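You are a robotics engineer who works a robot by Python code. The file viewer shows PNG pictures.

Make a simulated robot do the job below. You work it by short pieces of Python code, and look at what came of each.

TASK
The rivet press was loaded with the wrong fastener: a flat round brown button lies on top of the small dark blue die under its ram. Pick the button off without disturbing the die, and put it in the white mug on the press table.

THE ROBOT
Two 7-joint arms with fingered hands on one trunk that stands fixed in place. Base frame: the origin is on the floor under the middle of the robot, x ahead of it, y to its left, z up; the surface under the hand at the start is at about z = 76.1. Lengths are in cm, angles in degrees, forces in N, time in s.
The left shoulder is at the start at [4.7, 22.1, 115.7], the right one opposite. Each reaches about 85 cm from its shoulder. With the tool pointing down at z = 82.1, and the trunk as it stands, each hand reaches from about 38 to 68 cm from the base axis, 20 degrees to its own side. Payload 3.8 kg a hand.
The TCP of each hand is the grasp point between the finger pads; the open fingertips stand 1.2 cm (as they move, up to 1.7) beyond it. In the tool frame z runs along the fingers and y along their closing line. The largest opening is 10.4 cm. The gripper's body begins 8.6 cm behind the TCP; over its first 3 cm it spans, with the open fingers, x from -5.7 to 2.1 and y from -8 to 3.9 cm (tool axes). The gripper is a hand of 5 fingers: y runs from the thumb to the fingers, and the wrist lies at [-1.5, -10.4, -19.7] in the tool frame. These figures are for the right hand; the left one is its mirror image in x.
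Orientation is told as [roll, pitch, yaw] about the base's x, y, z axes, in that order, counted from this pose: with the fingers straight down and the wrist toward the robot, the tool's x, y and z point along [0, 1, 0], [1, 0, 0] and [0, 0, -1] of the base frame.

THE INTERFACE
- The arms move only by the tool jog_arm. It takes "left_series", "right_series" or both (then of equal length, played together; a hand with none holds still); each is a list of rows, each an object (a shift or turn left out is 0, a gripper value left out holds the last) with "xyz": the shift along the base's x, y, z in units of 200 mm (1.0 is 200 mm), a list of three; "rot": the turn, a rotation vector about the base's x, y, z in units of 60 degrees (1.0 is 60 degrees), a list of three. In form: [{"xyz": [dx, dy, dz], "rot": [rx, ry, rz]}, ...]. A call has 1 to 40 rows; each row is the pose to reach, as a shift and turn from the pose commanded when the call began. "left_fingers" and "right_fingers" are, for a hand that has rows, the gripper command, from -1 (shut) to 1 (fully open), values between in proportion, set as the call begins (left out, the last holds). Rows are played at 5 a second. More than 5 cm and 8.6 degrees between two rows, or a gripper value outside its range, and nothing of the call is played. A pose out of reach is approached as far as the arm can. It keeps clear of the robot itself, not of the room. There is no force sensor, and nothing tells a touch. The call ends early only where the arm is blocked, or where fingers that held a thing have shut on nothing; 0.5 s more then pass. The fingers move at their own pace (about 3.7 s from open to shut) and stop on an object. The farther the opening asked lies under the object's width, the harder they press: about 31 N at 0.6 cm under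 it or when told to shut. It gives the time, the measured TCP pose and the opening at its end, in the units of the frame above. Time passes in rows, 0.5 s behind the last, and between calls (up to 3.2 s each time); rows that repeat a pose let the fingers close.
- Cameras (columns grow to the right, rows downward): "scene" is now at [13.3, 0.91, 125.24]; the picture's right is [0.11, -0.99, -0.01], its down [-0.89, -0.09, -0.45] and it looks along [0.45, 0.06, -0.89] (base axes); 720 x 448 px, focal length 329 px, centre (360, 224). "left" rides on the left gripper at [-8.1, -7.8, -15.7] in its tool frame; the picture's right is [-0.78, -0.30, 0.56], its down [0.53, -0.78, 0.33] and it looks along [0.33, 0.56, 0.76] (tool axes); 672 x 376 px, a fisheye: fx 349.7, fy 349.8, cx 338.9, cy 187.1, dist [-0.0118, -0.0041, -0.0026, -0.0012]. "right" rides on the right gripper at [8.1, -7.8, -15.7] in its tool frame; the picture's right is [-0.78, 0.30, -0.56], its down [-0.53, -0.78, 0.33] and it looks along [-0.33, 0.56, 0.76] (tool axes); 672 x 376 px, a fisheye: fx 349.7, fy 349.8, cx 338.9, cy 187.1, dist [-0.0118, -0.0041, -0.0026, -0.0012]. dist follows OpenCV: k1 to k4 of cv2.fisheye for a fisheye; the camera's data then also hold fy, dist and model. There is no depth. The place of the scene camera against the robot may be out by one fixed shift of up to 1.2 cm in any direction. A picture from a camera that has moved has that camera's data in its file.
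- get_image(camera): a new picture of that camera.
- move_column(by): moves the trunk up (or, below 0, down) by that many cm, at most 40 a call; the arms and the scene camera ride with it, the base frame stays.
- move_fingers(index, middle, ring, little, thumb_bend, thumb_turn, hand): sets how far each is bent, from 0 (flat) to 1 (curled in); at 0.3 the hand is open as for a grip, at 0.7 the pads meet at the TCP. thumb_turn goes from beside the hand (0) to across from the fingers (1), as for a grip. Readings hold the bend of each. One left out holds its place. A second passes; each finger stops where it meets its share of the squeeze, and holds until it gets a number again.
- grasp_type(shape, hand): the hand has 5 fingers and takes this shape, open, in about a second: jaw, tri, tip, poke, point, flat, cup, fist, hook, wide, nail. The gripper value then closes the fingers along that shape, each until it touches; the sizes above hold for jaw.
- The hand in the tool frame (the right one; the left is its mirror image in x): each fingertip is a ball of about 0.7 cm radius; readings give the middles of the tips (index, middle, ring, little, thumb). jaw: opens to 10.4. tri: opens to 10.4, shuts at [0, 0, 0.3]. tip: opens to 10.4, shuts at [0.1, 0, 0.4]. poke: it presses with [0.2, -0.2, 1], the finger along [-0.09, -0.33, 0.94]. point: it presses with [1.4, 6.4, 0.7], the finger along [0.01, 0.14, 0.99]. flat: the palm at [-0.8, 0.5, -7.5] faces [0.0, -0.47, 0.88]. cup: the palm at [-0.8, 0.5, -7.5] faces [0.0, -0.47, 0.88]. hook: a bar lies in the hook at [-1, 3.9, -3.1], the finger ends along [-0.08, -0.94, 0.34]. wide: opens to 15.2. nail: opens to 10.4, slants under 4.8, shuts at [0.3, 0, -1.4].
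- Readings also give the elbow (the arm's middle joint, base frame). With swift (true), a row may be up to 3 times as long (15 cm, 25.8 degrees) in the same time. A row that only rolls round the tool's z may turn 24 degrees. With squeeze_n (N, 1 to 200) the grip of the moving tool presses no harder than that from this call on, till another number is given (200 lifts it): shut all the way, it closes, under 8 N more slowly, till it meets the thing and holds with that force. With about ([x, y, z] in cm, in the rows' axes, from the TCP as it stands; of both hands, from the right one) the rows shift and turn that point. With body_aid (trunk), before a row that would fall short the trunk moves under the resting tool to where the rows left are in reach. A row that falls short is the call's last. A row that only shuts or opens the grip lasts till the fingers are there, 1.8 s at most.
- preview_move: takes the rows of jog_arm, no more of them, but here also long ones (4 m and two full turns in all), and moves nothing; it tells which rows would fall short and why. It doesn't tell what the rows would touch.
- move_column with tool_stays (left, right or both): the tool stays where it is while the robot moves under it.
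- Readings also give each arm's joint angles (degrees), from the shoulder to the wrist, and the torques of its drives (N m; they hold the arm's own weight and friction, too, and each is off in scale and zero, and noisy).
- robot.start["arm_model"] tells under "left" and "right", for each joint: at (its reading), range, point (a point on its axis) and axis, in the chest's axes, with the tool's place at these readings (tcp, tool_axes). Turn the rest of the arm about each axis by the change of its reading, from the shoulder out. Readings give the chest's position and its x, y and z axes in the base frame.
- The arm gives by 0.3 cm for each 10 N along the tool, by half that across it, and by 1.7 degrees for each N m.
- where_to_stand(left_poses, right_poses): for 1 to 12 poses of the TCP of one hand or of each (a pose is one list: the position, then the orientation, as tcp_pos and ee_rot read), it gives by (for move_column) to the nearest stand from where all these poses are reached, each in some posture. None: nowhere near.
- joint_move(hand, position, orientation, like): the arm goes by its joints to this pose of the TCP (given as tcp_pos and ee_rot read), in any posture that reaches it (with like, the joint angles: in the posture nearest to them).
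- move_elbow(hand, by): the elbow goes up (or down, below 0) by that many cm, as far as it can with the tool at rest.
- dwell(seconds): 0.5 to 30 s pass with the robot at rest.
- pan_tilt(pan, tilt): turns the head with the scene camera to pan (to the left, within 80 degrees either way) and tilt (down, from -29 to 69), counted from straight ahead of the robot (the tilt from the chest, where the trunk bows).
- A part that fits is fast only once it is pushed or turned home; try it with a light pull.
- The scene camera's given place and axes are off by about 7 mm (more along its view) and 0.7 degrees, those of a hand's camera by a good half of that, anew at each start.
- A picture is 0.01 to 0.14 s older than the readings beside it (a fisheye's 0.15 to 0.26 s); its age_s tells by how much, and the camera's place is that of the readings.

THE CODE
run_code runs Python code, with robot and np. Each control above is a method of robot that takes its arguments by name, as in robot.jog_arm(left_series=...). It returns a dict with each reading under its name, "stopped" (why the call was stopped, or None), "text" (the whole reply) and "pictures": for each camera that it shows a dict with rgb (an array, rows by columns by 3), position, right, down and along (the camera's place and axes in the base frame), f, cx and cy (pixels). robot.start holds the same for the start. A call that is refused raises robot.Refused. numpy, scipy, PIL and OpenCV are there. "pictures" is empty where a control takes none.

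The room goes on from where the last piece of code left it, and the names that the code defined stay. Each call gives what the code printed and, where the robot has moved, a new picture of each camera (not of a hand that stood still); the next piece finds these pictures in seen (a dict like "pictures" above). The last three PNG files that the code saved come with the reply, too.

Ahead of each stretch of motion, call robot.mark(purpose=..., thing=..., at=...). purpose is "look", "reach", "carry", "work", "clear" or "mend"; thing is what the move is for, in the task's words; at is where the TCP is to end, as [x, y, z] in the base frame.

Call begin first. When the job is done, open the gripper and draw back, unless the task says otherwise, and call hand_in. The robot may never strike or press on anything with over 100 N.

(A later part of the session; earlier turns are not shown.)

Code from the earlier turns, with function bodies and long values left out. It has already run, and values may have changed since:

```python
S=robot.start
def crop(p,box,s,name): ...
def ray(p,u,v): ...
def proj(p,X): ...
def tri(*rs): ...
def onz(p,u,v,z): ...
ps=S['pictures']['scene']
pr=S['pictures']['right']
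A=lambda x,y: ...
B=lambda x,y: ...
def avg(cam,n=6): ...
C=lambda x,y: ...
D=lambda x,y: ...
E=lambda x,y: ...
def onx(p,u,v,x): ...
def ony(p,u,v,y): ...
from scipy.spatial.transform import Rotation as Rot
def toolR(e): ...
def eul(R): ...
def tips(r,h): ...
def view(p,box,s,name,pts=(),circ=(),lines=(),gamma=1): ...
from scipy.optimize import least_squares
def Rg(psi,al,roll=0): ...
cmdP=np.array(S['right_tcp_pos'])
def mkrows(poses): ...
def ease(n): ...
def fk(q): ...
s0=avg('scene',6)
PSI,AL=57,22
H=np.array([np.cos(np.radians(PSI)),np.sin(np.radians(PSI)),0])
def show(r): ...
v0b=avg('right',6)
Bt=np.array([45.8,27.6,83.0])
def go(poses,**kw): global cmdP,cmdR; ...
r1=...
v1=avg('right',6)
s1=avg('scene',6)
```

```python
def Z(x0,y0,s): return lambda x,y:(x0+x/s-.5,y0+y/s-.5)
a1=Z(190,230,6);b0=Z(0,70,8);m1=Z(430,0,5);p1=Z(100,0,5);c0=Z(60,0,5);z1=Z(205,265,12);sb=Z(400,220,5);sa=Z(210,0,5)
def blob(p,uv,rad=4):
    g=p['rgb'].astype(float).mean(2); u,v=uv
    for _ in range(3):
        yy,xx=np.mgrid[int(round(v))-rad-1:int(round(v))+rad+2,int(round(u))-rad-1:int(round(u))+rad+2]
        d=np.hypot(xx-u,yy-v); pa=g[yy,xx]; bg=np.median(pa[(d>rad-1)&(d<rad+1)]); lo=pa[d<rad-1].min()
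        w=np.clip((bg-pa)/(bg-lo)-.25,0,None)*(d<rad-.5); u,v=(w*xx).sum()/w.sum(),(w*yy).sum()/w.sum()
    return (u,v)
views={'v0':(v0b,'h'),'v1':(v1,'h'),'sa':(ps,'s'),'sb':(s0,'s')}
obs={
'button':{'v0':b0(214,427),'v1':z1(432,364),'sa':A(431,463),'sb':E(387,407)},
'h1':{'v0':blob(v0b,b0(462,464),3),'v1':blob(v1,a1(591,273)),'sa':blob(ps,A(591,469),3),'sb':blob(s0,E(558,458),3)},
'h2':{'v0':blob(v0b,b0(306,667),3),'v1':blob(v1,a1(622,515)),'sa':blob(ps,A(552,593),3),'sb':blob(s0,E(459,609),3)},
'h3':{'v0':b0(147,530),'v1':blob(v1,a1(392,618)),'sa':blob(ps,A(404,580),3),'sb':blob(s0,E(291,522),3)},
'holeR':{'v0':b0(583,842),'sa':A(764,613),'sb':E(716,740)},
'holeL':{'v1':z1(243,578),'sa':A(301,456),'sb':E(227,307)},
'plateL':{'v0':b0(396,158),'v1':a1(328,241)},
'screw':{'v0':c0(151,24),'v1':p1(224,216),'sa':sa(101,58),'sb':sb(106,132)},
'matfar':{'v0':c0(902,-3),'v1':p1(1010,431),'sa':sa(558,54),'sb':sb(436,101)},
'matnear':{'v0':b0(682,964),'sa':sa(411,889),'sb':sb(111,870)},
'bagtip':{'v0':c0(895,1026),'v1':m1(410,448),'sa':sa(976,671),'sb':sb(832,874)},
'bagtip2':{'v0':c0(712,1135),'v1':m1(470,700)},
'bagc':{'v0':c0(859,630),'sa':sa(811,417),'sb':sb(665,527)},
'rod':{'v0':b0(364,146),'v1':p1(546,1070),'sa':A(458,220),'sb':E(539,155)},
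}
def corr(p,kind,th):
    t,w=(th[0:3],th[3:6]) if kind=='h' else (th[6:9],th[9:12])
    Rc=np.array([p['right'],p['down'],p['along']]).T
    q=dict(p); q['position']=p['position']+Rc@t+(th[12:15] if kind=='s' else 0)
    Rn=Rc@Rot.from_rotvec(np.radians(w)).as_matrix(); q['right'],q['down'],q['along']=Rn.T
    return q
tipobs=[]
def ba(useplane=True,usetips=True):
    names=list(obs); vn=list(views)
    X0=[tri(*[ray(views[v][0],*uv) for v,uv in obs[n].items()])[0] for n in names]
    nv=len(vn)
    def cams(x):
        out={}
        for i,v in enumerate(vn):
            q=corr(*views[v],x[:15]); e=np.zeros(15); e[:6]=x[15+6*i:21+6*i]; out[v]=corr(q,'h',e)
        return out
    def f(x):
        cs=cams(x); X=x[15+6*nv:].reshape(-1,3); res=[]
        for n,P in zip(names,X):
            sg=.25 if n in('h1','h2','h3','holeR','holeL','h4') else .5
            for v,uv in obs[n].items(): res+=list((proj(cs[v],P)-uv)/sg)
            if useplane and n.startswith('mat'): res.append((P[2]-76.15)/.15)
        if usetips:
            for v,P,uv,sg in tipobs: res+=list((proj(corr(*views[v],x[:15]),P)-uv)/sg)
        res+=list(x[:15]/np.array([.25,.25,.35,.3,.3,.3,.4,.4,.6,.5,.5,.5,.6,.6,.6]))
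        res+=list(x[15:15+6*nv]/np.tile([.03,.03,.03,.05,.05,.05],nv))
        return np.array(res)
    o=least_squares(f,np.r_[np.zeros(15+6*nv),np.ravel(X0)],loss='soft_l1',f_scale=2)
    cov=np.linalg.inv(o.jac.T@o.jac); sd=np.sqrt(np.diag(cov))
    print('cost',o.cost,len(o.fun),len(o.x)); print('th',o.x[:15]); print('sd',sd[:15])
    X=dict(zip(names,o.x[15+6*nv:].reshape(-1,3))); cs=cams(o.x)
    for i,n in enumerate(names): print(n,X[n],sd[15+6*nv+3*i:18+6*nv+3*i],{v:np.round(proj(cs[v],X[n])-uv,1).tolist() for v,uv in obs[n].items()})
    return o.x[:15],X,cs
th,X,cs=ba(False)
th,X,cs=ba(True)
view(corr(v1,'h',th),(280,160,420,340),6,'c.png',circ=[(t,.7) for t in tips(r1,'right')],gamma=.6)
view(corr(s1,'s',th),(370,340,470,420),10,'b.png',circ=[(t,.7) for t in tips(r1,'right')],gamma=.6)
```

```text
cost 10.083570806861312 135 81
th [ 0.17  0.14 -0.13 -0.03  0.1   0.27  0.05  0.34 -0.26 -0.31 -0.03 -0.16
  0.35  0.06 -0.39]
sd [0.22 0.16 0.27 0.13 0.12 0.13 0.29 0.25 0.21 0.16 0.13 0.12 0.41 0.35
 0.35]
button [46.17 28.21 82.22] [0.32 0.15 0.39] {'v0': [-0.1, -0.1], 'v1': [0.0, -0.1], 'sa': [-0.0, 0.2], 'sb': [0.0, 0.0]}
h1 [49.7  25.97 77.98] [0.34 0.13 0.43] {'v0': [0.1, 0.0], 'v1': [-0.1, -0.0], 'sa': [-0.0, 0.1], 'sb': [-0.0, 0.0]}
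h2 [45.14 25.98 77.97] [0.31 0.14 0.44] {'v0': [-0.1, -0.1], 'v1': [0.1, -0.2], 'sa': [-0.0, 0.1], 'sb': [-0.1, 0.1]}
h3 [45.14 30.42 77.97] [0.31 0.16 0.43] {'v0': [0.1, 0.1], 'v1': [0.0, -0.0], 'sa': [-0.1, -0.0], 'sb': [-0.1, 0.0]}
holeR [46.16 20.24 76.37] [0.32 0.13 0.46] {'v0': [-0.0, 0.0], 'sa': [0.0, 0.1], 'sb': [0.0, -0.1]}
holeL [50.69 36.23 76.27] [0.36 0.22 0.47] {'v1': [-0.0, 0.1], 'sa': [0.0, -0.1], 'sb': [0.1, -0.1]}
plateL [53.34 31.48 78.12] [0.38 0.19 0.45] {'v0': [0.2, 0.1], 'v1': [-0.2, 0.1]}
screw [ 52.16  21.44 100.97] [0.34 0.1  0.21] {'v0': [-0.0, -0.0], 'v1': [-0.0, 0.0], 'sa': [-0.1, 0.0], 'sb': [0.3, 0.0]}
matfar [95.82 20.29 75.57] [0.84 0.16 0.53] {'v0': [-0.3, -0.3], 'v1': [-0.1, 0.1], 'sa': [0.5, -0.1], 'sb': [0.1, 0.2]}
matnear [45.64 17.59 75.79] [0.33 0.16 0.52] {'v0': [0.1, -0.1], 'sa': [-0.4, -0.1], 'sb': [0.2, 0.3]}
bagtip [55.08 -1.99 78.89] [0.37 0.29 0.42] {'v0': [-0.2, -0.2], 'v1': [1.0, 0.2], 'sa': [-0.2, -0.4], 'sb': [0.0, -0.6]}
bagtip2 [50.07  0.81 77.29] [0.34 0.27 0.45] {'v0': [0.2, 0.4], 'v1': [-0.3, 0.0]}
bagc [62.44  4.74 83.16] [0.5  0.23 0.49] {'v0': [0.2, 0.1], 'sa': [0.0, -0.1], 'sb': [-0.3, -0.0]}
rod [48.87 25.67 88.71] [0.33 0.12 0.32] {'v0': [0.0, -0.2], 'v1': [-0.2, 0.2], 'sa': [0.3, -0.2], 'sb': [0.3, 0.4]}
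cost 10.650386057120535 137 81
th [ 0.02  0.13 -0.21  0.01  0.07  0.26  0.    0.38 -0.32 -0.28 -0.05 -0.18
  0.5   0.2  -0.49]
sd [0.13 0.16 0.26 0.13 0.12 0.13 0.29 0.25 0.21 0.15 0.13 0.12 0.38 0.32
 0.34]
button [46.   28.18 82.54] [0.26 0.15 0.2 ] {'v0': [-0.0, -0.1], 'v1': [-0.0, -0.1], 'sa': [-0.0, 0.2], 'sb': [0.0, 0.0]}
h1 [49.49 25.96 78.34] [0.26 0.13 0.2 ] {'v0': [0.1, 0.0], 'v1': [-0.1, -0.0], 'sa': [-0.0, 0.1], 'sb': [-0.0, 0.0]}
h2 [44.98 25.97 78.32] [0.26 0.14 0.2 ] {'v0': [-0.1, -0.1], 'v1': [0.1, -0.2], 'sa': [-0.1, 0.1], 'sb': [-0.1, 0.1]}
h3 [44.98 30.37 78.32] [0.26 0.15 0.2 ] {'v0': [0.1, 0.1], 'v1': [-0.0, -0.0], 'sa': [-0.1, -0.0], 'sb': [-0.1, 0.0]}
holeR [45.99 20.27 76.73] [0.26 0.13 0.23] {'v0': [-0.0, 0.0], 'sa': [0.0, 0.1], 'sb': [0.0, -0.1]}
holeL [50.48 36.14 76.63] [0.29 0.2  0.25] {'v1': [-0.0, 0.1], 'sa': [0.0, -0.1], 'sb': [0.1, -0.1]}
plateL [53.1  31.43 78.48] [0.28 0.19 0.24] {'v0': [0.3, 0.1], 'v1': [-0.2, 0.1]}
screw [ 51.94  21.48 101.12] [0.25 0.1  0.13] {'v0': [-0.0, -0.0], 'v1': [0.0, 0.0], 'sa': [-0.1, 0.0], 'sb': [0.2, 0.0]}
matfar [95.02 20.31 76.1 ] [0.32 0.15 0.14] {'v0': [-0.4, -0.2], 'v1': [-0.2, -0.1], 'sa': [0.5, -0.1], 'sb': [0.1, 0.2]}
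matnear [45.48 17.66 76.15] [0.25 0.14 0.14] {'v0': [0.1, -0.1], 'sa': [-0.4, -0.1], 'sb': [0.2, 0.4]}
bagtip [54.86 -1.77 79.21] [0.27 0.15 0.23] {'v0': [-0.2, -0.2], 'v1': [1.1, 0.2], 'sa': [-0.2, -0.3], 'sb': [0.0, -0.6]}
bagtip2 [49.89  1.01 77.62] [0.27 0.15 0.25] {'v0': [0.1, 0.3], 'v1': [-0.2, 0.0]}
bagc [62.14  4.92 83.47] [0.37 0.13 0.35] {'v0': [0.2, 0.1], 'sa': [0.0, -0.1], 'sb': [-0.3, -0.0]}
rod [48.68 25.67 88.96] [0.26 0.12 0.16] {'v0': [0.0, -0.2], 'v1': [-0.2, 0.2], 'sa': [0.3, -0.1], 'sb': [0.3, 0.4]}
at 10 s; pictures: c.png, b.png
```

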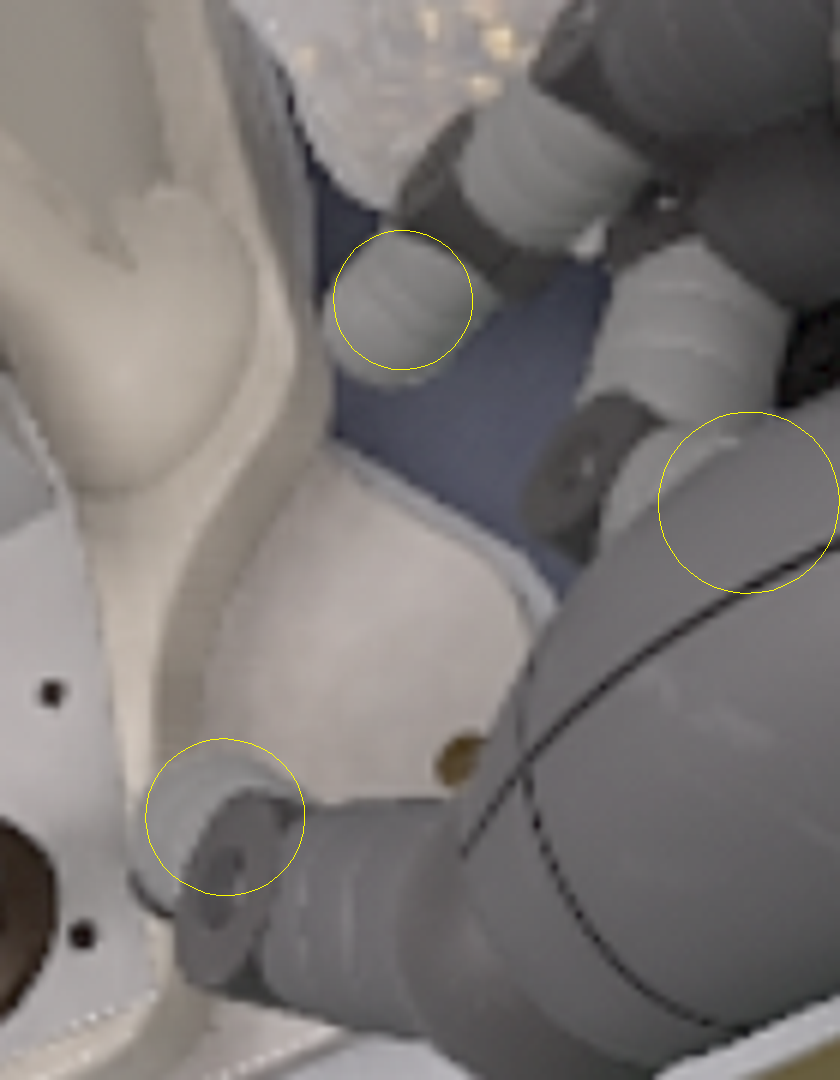

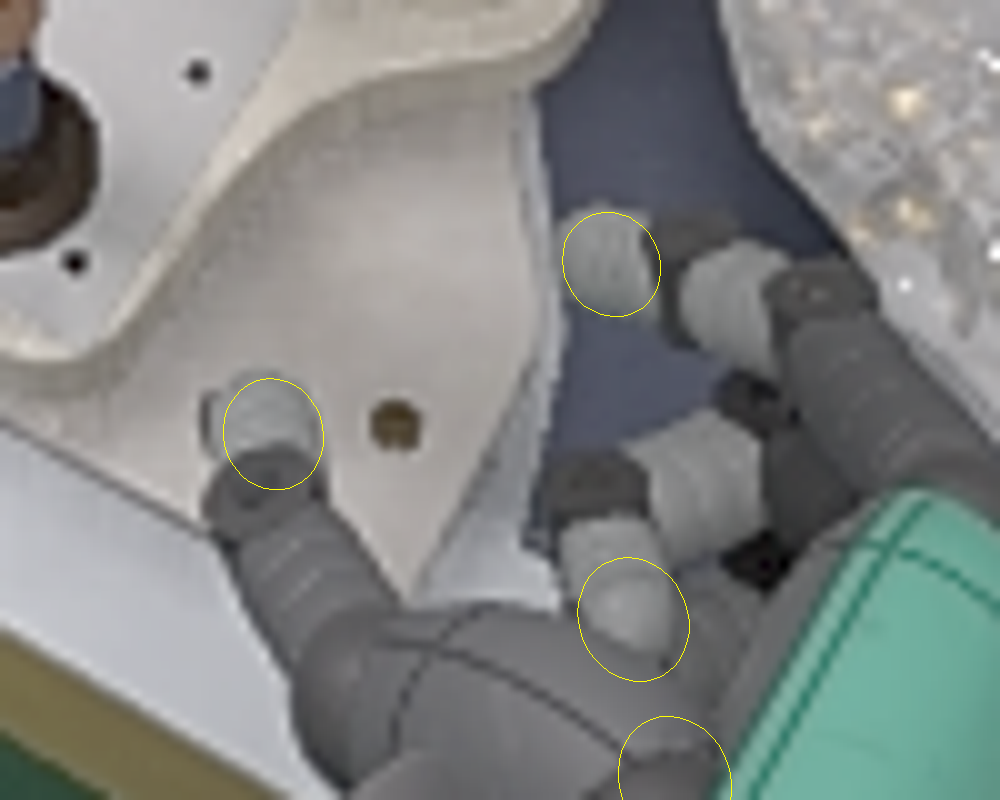

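```python
views['s1']=(s1,'s')
tc=Z(280,160,6); ts=Z(370,340,10)
obs['h1']['s1']=blob(s1,ts(198,72),3); obs['h2']['s1']=blob(s1,ts(75,262),3); obs['holeR']['s1']=ts(396,425); obs['h3']['s1']=blob(s1,E(291,522),3)
T1=tips(r1,'right')
tipobs=[('v1',T1[0],tc(395,318),1.),('v1',T1[4],tc(212,833),1.2),('s1',T1[0],ts(605,257),.6),('s1',T1[4],ts(268,423),.6)]
th,X,cs=ba(True)
def ring(c,r): return [np.array(c)+r*np.array([np.cos(t),np.sin(t),0]) for t in np.linspace(0,2*np.pi,50)]
Bc=X['button']
view(cs['v1'],(205,265,295,345),12,'a.png',gamma=.7,lines=[ring(Bc,1.0),ring(Bc+[0,0,-.7],.9),ring(Bc+[0,0,-2.2],.8),ring(Bc+[0,0,2.3],.65)])
# mug rim
rim={'v1':[m1(*u) for u in [(617,300),(700,190),(850,156),(1000,188),(1118,330)]],'v0':[Z(160,220,7)(*u) for u in [(575,148),(811,410),(585,645),(341,390),(735,218),(745,580)]],'sa':[Z(360,110,7)(*u) for u in [(285,335),(465,187),(666,355),(595,235),(345,232)]]}
def fm(x):
    return [np.linalg.norm(onz(cs[v],*uv,x[2])[:2]-x[:2])-x[3] for v in rim for uv in rim[v]]
o=least_squares(fm,[45,-5,85,4]); print('mug',o.x,o.fun); MUG=o.x
```

```text
cost 13.948039293448463 159 87
th [ 0.09  0.02 -0.13 -0.03  0.11  0.15 -0.03  0.3  -0.37 -0.26 -0.05 -0.22
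  0.51  0.06 -0.63]
sd [0.06 0.07 0.12 0.12 0.11 0.11 0.29 0.24 0.2  0.15 0.13 0.11 0.21 0.3
 0.3 ]
button [46.08 28.09 82.47] [0.13 0.12 0.16] {'v0': [-0.1, -0.1], 'v1': [-0.0, -0.1], 'sa': [0.0, 0.2], 'sb': [0.0, -0.0]}
h1 [49.58 25.87 78.27] [0.13 0.09 0.14] {'v0': [0.1, 0.0], 'v1': [-0.1, 0.0], 'sa': [0.0, 0.1], 'sb': [-0.0, 0.0], 's1': [0.1, -0.0]}
h2 [45.06 25.87 78.26] [0.12 0.09 0.15] {'v0': [-0.1, -0.1], 'v1': [0.1, -0.1], 'sa': [-0.0, 0.1], 'sb': [-0.1, 0.0], 's1': [-0.0, 0.0]}
h3 [45.06 30.28 78.25] [0.12 0.11 0.15] {'v0': [0.1, 0.0], 'v1': [-0.0, -0.0], 'sa': [-0.0, -0.0], 'sb': [-0.0, 0.0], 's1': [-0.0, 0.0]}
holeR [46.08 20.18 76.64] [0.12 0.08 0.18] {'v0': [-0.0, 0.0], 'sa': [0.1, 0.1], 'sb': [0.0, -0.1], 's1': [-0.0, -0.1]}
holeL [50.61 36.1  76.49] [0.18 0.17 0.2 ] {'v1': [-0.0, 0.1], 'sa': [0.0, -0.0], 'sb': [0.1, -0.1]}
plateL [53.18 31.33 78.4 ] [0.18 0.15 0.2 ] {'v0': [0.3, 0.1], 'v1': [-0.2, 0.1]}
screw [ 52.05  21.41 101.07] [0.11 0.06 0.09] {'v0': [-0.0, 0.1], 'v1': [0.1, 0.0], 'sa': [-0.2, -0.1], 'sb': [0.2, -0.1]}
matfar [95.07 20.23 76.08] [0.3  0.12 0.14] {'v0': [-0.3, -0.3], 'v1': [-0.2, -0.3], 'sa': [0.5, -0.0], 'sb': [-0.0, 0.4]}
matnear [45.55 17.54 76.13] [0.11 0.08 0.13] {'v0': [0.0, -0.0], 'sa': [-0.4, -0.2], 'sb': [0.3, 0.3]}
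bagtip [54.96 -1.87 79.18] [0.16 0.08 0.18] {'v0': [-0.2, -0.1], 'v1': [1.2, 0.3], 'sa': [-0.2, -0.5], 'sb': [-0.0, -0.8]}
bagtip2 [50.    0.91 77.61] [0.15 0.09 0.2 ] {'v0': [0.1, 0.3], 'v1': [-0.2, 0.0]}
bagc [62.29  4.82 83.38] [0.3  0.07 0.33] {'v0': [0.2, 0.2], 'sa': [0.1, -0.1], 'sb': [-0.4, -0.1]}
rod [48.77 25.58 88.9 ] [0.13 0.09 0.12] {'v0': [0.0, -0.1], 'v1': [-0.2, 0.2], 'sa': [0.3, -0.2], 'sb': [0.3, 0.3]}
mug [44.83 -5.12 85.5   4.02] [-0.05  0.02  0.05 -0.04  0.06  0.03 -0.01  0.02  0.01  0.1  -0.01  0.03
  0.1  -0.06 -0.09 -0.14]
at 10 s; pictures: a.png
```

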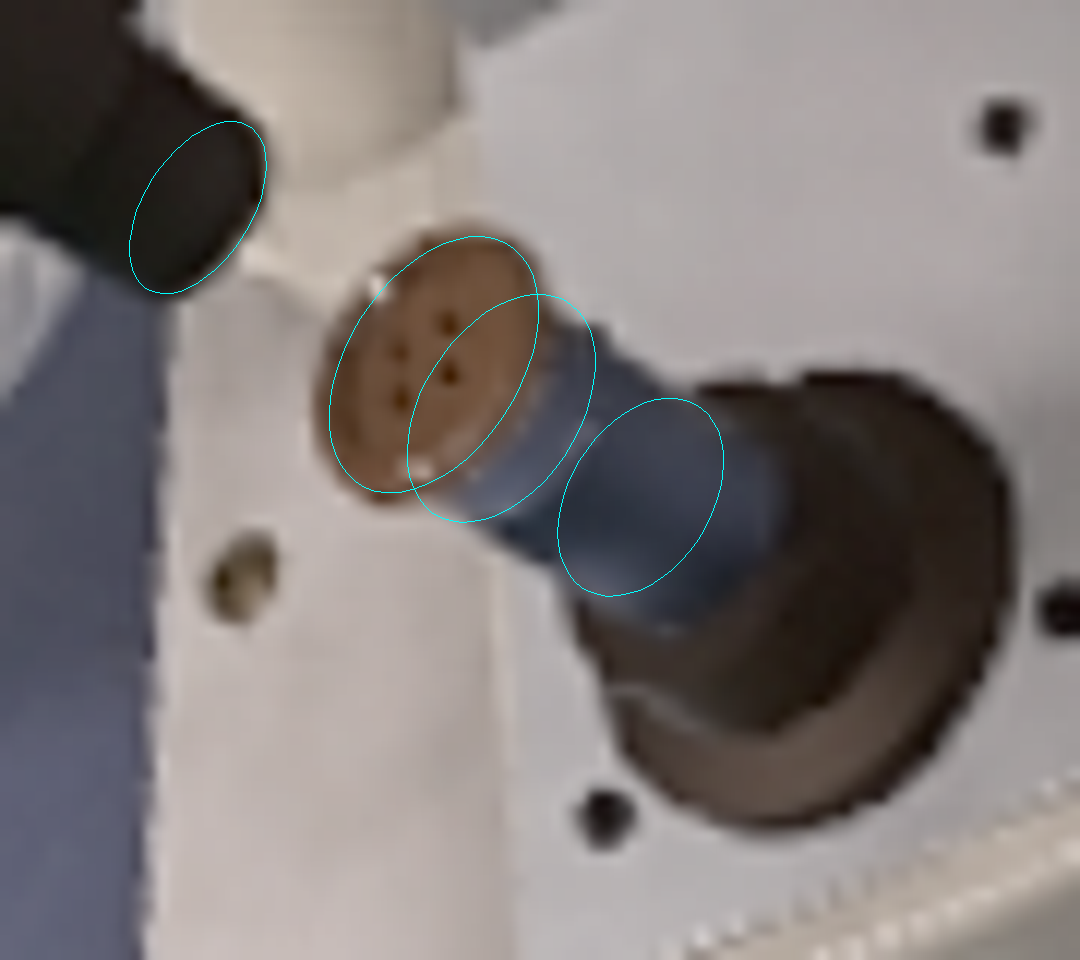

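```python
RG=Rg(PSI,AL)
PG=Bc+[0,0,.02]-RG@np.array([0,-.08,.33])
print(PG)
def bez(pts,s):
    pts=[np.array(p,float) for p in pts]
    while len(pts)>1: pts=[a+(b-a)*s for a,b in zip(pts,pts[1:])]
    return pts[0]
poses=[(bez([cmdP,PG-6*H,PG],s),RG) for s in ease(12)]
print(robot.preview_move(right_series=mkrows(poses))['text'])
robot.mark(purpose="reach",thing="brown button",at=[float(v) for v in PG])
r2=go(poses)
v2=avg('right',6); s2=avg('scene',6)
T2=tips(r2,'right'); print(T2)
view(corr(v2,'h',th),(260,170,400,340),6,'a.png',circ=[(T2[0],.7),(T2[4],.7)],lines=[ring(Bc,1.1),[T2[0],T2[4]]],gamma=.6)
view(corr(s2,'s',th),(330,310,430,390),10,'b.png',circ=[(T2[0],.7),(T2[4],.7)],lines=[ring(Bc,1.1),[T2[0],T2[4]]],gamma=.6)
```

```text
[45.98 27.79 82.61]
every row is in reach
right fingertips at the last pose, as now bent (base frame): [[48.4, 26.5, 82.6], [43.0, 24.0, 83.7], [42.0, 23.0, 82.5], [41.3, 22.3, 81.7], [43.6, 29.5, 82.7]]
stopped None
time 12.9
right_tcp_pos [46.05, 27.61, 82.73]
right_ee_rot [67.6, -0.2, -32.7]
right_width 4.22
right_shape tip
right_bend [0.54, 0.93, 0.95, 0.96, 0.54, 1.0]
right_fingertips [[-0.03, 2.74, 0.39], [-0.89, -0.43, -4.65], [-2.5, -0.74, -5.52], [-3.56, -0.94, -6.08], [0.01, -2.96, 0.25]]
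right_joint angles [43.9, -8.6, -86.6, 75.4, -36.2, -66.0, 161.3]
right_joint torques [11.18, -7.95, 5.43, 5.28, -0.98, -0.06, -0.06]
right_elbow [21.58, -14.87, 93.27]
right joints allow a turn about the tool's z of [40.0, -220.0]
chest position [0.93, 0.05, 116.22]
cmd [45.98 27.79 82.61] [ 68.   0. -33.]
[[48.54 26.42 82.56]
 [43.18 23.94 83.68]
 [42.16 22.91 82.52]
 [41.49 22.24 81.75]
 [43.69 29.41 82.63]]
at 13 s; pictures: scene, right, a.png, b.png
```

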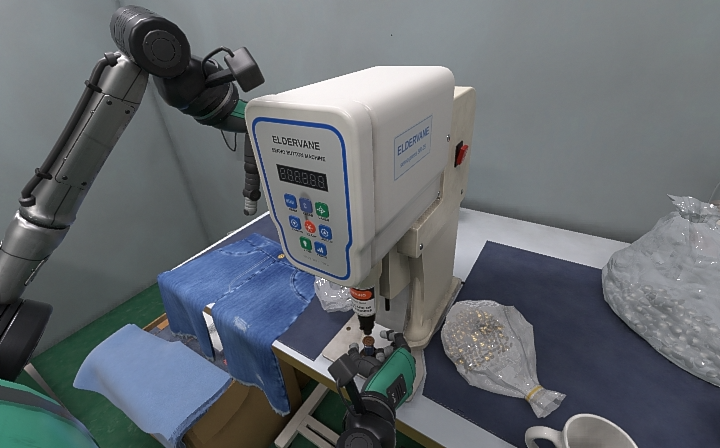

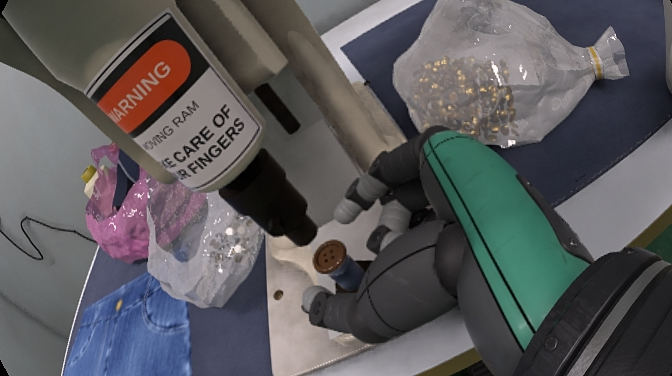

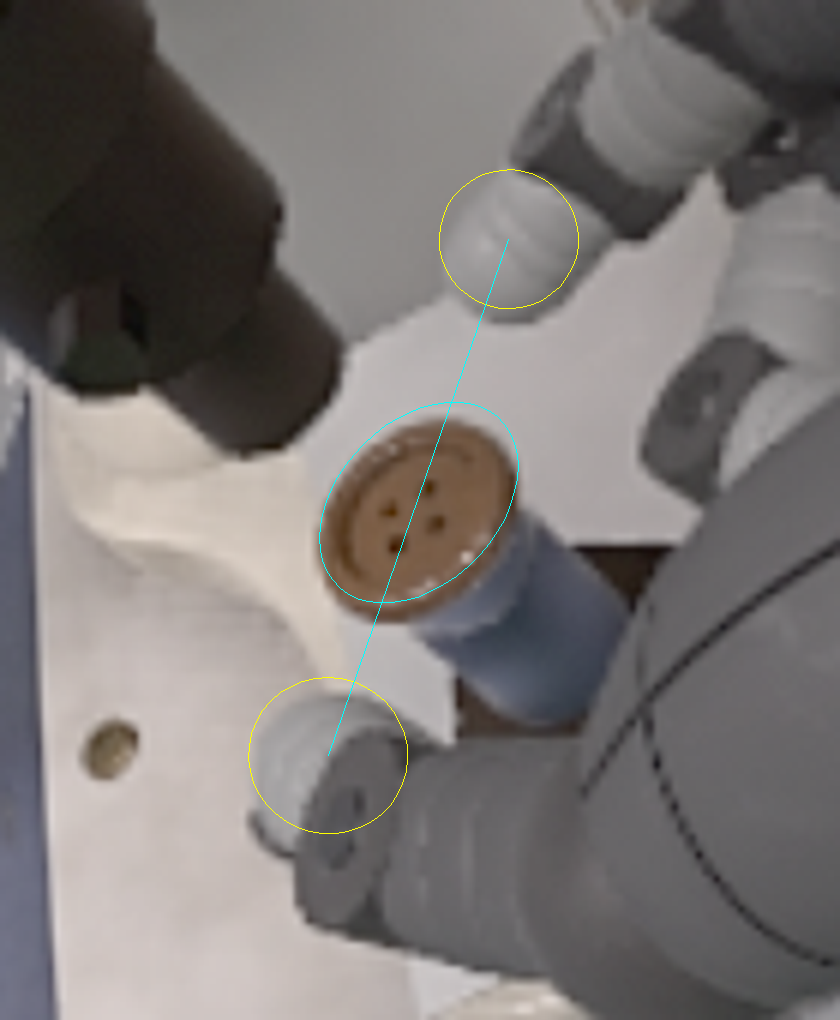

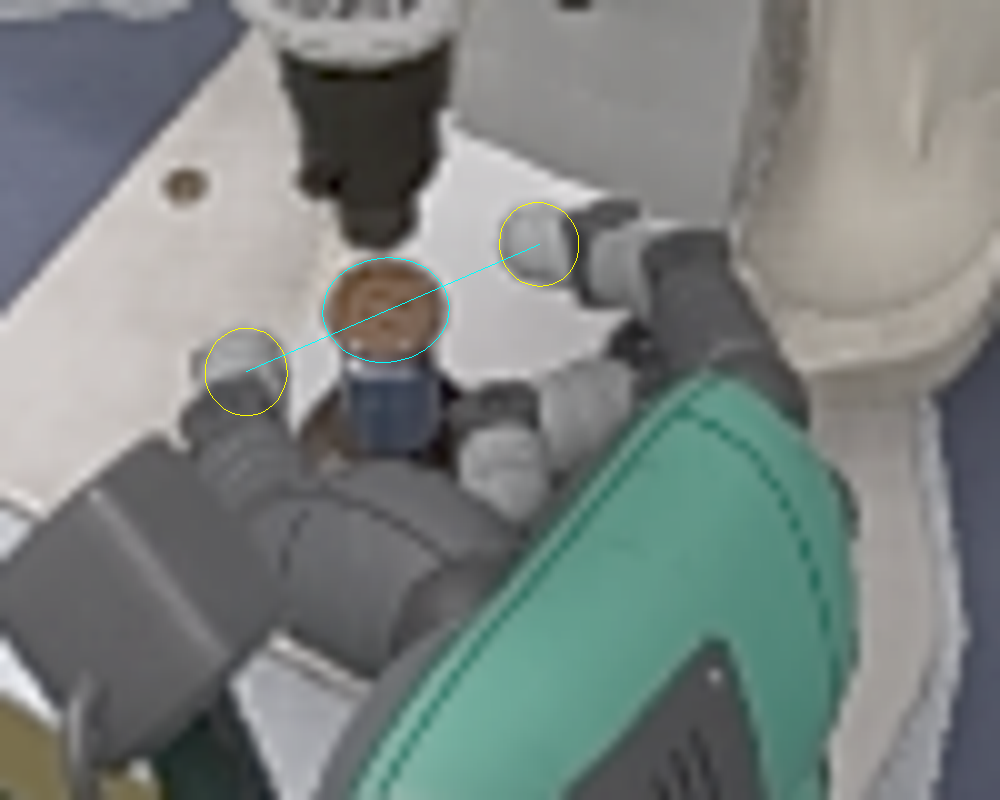

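```python
def camR(p): return np.array([p['right'],p['down'],p['along']]).T
Rt0=toolR(S['right_ee_rot']); cR=Rt0.T@camR(pr); cT=Rt0.T@(pr['position']-np.array(S['right_tcp_pos'])); print(cT)
def pose_of(p):
    R=camR(p)@cR.T; return p['position']-R@cT,R
def tips_of(p,r):
    P,R=pose_of(p); return P+np.array(r['right_fingertips'])@R.T
for v in (v1,v2): P,R=pose_of(v); print(P,eul(R))
T1=tips_of(v1,r1);T2=tips_of(v2,r2)
a2=Z(260,170,6); t2=Z(330,310,10)
views['v2']=(v2,'h'); views['s2']=(s2,'s')
obs['button']['v2']=a2(419,521); obs['holeL']['v2']=a2(110,749); obs['button']['s2']=t2(386,309); obs['holeL']['s2']=t2(185,185)
obs['matfar']['v2']=(340.5,47.5)
tipobs=[('v2',T2[0],a2(513,254),1.),('v2',T2[4],a2(332,773),1.2),('s1',T1[0],ts(605,257),.6),('s1',T1[4],ts(268,423),.6),('s2',T2[0],t2(535,240),.7),('s2',T2[4],t2(240,368),.7)]
th,X,cs=ba(True); Bc=X['button']
P,R=pose_of(v2); print('tips',T2[0],T2[4],(T2[0]+T2[4])/2,'button',Bc,'in tool',R.T@(Bc-P))
view(cs['v2'],(260,170,400,340),6,'a.png',circ=[(T2[0],.7),(T2[4],.7)],lines=[ring(Bc,1.1),[T2[0],T2[4]],ring(Bc-[0,0,.85],.9)],gamma=.6)
```

```text
[  8.11  -7.82 -15.86]
[41.77 17.39 86.52] [ 67.7   -0.18 -32.75]
[45.98 27.74 82.64] [ 67.79  -0.18 -32.75]
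cost 19.575817949358058 185 99
th [ 0.03 -0.01 -0.19 -0.13  0.05  0.1  -0.01  0.3  -0.3  -0.39 -0.11 -0.21
  0.49  0.13 -0.48]
sd [0.05 0.07 0.11 0.11 0.11 0.1  0.28 0.24 0.19 0.14 0.12 0.1  0.2  0.29
 0.29]
button [46.01 28.22 82.42] [0.11 0.08 0.13] {'v0': [-0.0, -0.1], 'v1': [0.2, 0.2], 'sa': [-0.0, 0.3], 'sb': [-0.0, 0.0], 'v2': [-0.1, -0.3], 's2': [-0.1, 0.2]}
h1 [49.46 25.95 78.3 ] [0.12 0.07 0.14] {'v0': [0.1, 0.0], 'v1': [-0.1, 0.0], 'sa': [0.0, 0.0], 'sb': [0.0, 0.0], 's1': [0.1, -0.0]}
h2 [44.95 25.94 78.28] [0.11 0.08 0.14] {'v0': [-0.1, -0.1], 'v1': [0.0, -0.1], 'sa': [0.0, 0.1], 'sb': [-0.1, 0.0], 's1': [-0.0, 0.0]}
h3 [44.95 30.36 78.26] [0.11 0.09 0.14] {'v0': [0.1, 0.0], 'v1': [-0.0, -0.0], 'sa': [0.0, -0.0], 'sb': [-0.0, -0.0], 's1': [-0.1, 0.0]}
holeR [45.96 20.26 76.68] [0.11 0.07 0.18] {'v0': [-0.0, 0.0], 'sa': [0.1, 0.1], 'sb': [0.0, -0.1], 's1': [-0.0, -0.1]}
holeL [50.5  36.23 76.46] [0.16 0.13 0.18] {'v1': [-0.0, 0.2], 'sa': [-0.1, 0.0], 'sb': [-0.0, -0.1], 'v2': [0.1, -0.1], 's2': [-0.0, -0.1]}
plateL [53.06 31.42 78.41] [0.17 0.14 0.19] {'v0': [0.2, 0.1], 'v1': [-0.1, 0.1]}
screw [ 51.96  21.48 101.09] [0.11 0.05 0.09] {'v0': [-0.1, 0.1], 'v1': [0.1, 0.0], 'sa': [-0.3, -0.1], 'sb': [0.3, 0.0]}
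matfar [94.72 20.27 76.12] [0.26 0.1  0.13] {'v0': [-0.5, -0.2], 'v1': [0.1, -0.6], 'sa': [0.5, -0.0], 'sb': [0.1, 0.5], 'v2': [-0.5, 0.2]}
matnear [45.44 17.63 76.14] [0.1  0.07 0.13] {'v0': [0.0, -0.1], 'sa': [-0.4, -0.2], 'sb': [0.2, 0.3]}
bagtip [54.83 -1.77 79.24] [0.15 0.08 0.18] {'v0': [-0.2, -0.2], 'v1': [1.5, 0.3], 'sa': [-0.2, -0.6], 'sb': [-0.0, -0.8]}
bagtip2 [49.86  1.01 77.7 ] [0.15 0.08 0.2 ] {'v0': [0.1, 0.2], 'v1': [-0.2, 0.0]}
bagc [62.17  4.92 83.38] [0.29 0.07 0.33] {'v0': [0.2, 0.1], 'sa': [0.0, -0.1], 'sb': [-0.3, 0.0]}
rod [48.67 25.66 88.92] [0.12 0.08 0.11] {'v0': [0.0, -0.1], 'v1': [-0.2, 0.2], 'sa': [0.3, -0.2], 'sb': [0.3, 0.3]}
tips [48.47 26.55 82.48] [43.61 29.54 82.55] [46.04 28.04 82.51] button [46.01 28.22 82.42] in tool [-0.05 -0.23  0.47]
at 13 s; pictures: a.png
```

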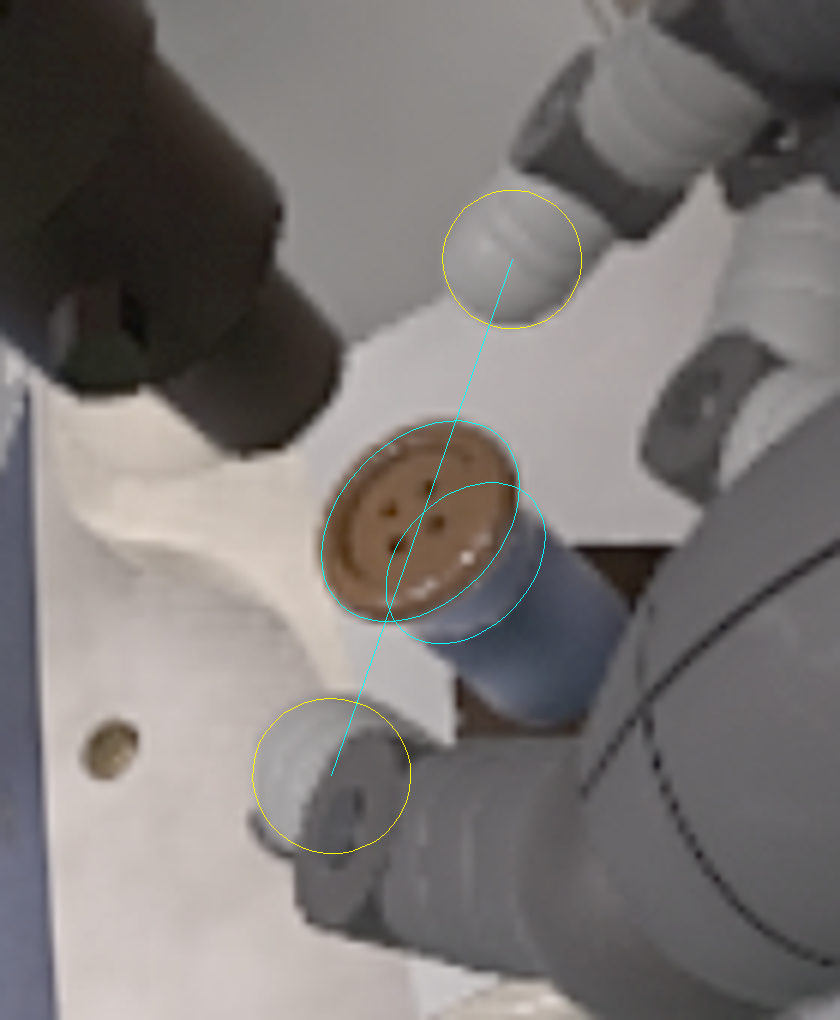

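```python
PG2=cmdP+np.array([-0.03,0.18,-0.08])
robot.mark(purpose="reach",thing="brown button",at=[float(v) for v in PG2])
r3=go([(PG2,RG)]*7,right_fingers=-1,squeeze_n=5)
v3=avg('right',6); s3=avg('scene',6)
T3=tips_of(v3,r3); print(T3)
view(corr(v3,'h',th),(260,170,400,340),6,'a.png',circ=[(T3[0],.7),(T3[4],.7)],lines=[ring(Bc,1.1),[T3[0],T3[4]]],gamma=.6)
view(corr(s3,'s',th),(330,310,430,390),10,'b.png',circ=[(T3[0],.7),(T3[4],.7)],lines=[ring(Bc,1.1)],gamma=.6)
```

```text
stopped None
time 14.8
right_tcp_pos [46.08, 27.73, 82.73]
right_ee_rot [67.6, -0.2, -32.7]
right_width 1.8
right_shape tip
right_bend [0.64, 0.96, 0.98, 0.99, 0.63, 1.0]
right_fingertips [[0.13, 1.52, 0.43], [-0.73, -0.35, -5.2], [-2.48, -0.68, -5.94], [-3.53, -0.8, -6.62], [-0.05, -1.77, 0.28]]
right_joint angles [43.8, -9.1, -86.6, 74.8, -36.3, -65.9, 161.3]
right_joint torques [10.72, -8.21, 5.49, 5.16, -1.02, 0.0, -0.02]
right_elbow [21.41, -14.37, 93.13]
right joints allow a turn about the tool's z of [30.0, -220.0]
chest position [0.92, 0.05, 116.22]
cmd [45.95 27.97 82.53] [ 68.   0. -33.]
[[47.59 27.55 82.62]
 [43.01 23.91 83.94]
 [42.01 22.96 82.6 ]
 [41.36 22.16 81.88]
 [44.72 29.16 82.49]]
at 15 s; pictures: scene, right, a.png, b.png
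```

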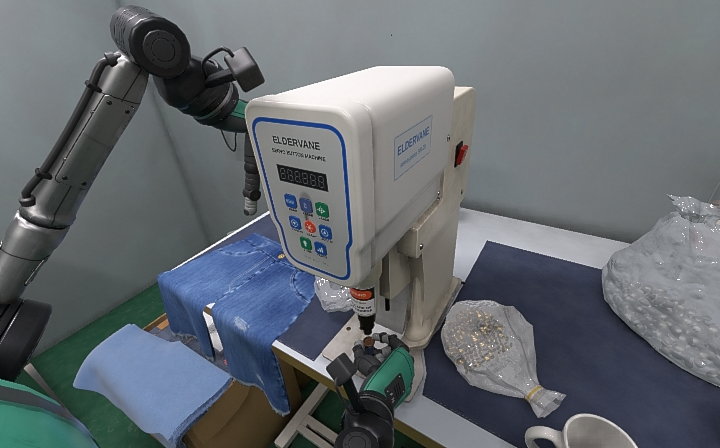

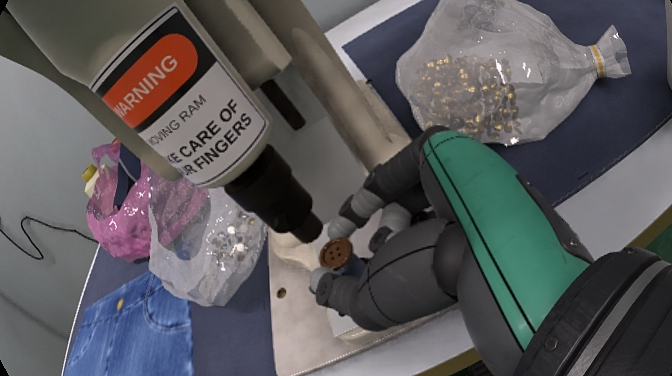

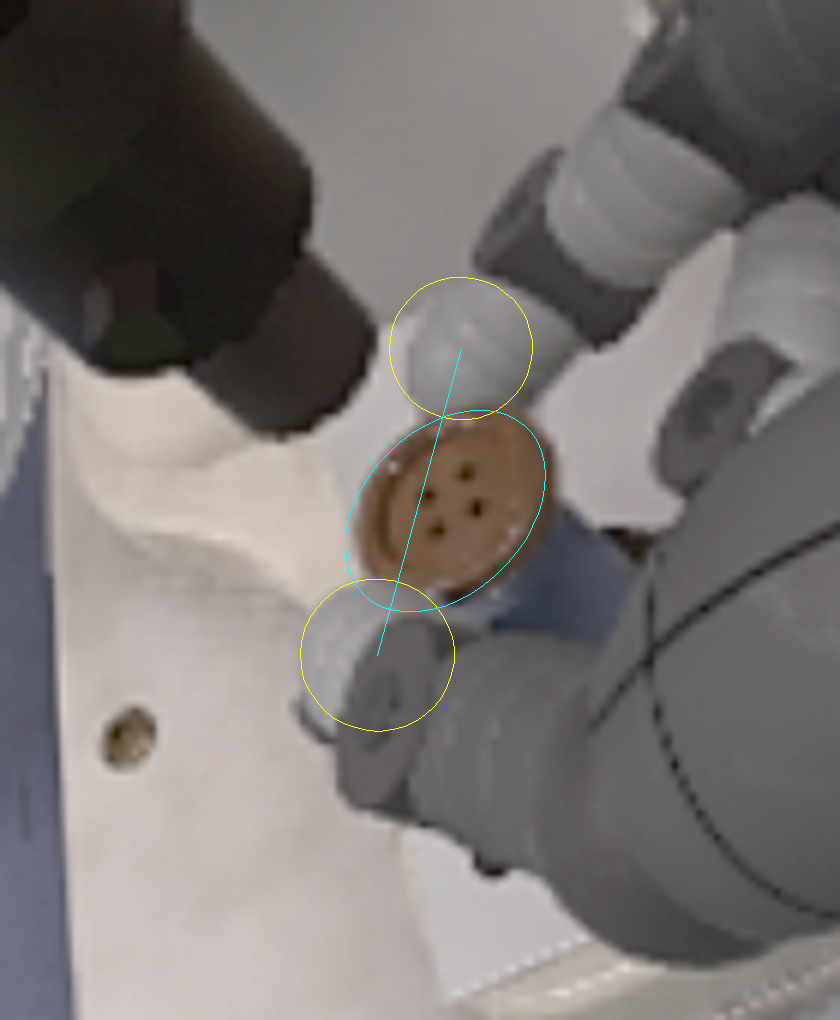

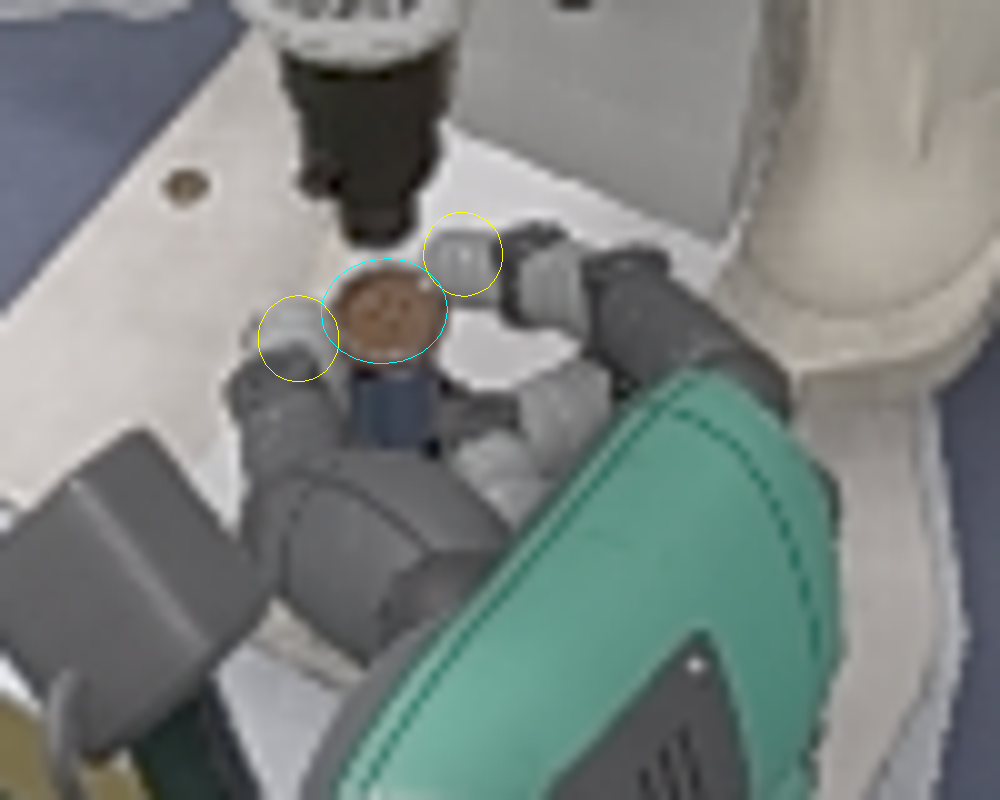

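```python
P0=cmdP.copy()
P4=P0-6*H+[0,0,2.2]
poses=[(P0+[0,0,.3],RG),(P0+[0,0,.7],RG),(P0+[0,0,.85]-.3*H,RG),(P0+[0,0,.9]-1.1*H,RG),(P0+[0,0,.95]-2.3*H,RG),(P0+[0,0,1.2]-3.7*H,RG),(P0+[0,0,1.7]-5.1*H,RG),(P4,RG)]
robot.mark(purpose="carry",thing="brown button",at=[44.8,-4.8,85.0])
r4=go(poses)
v4=avg('right',6); s4=avg('scene',6)
T4=tips_of(v4,r4)
view(corr(v4,'h',th),(220,190,400,350),6,'a.png',lines=[ring(Bc,1.1)],gamma=.6)
view(corr(s4,'s',th),(330,310,430,390),10,'b.png',lines=[ring(Bc,1.1)],gamma=.6)
```

```text
stopped None
time 16.8
right_tcp_pos [42.6, 22.83, 85.19]
right_ee_rot [67.6, -0.1, -32.7]
right_width 1.75
right_shape tip
right_bend [0.63, 0.99, 1.0, 1.0, 0.63, 1.0]
right_fingertips [[0.11, 1.45, 0.39], [-0.83, -0.34, -5.64], [-2.52, -0.61, -6.4], [-3.61, -0.66, -6.88], [-0.05, -1.77, 0.28]]
right_joint angles [42.0, 2.2, -87.4, 94.7, -35.8, -73.2, 156.6]
right_joint torques [9.49, -6.85, 5.66, 4.9, -1.11, 0.13, 0.01]
right_elbow [21.29, -20.36, 91.43]
right joints allow a turn about the tool's z of [70.0, -250.0]
chest position [0.92, 0.04, 116.21]
cmd [42.69 22.94 84.73] [ 68.   0. -33.]
at 17 s; pictures: scene, right, a.png, b.png
```

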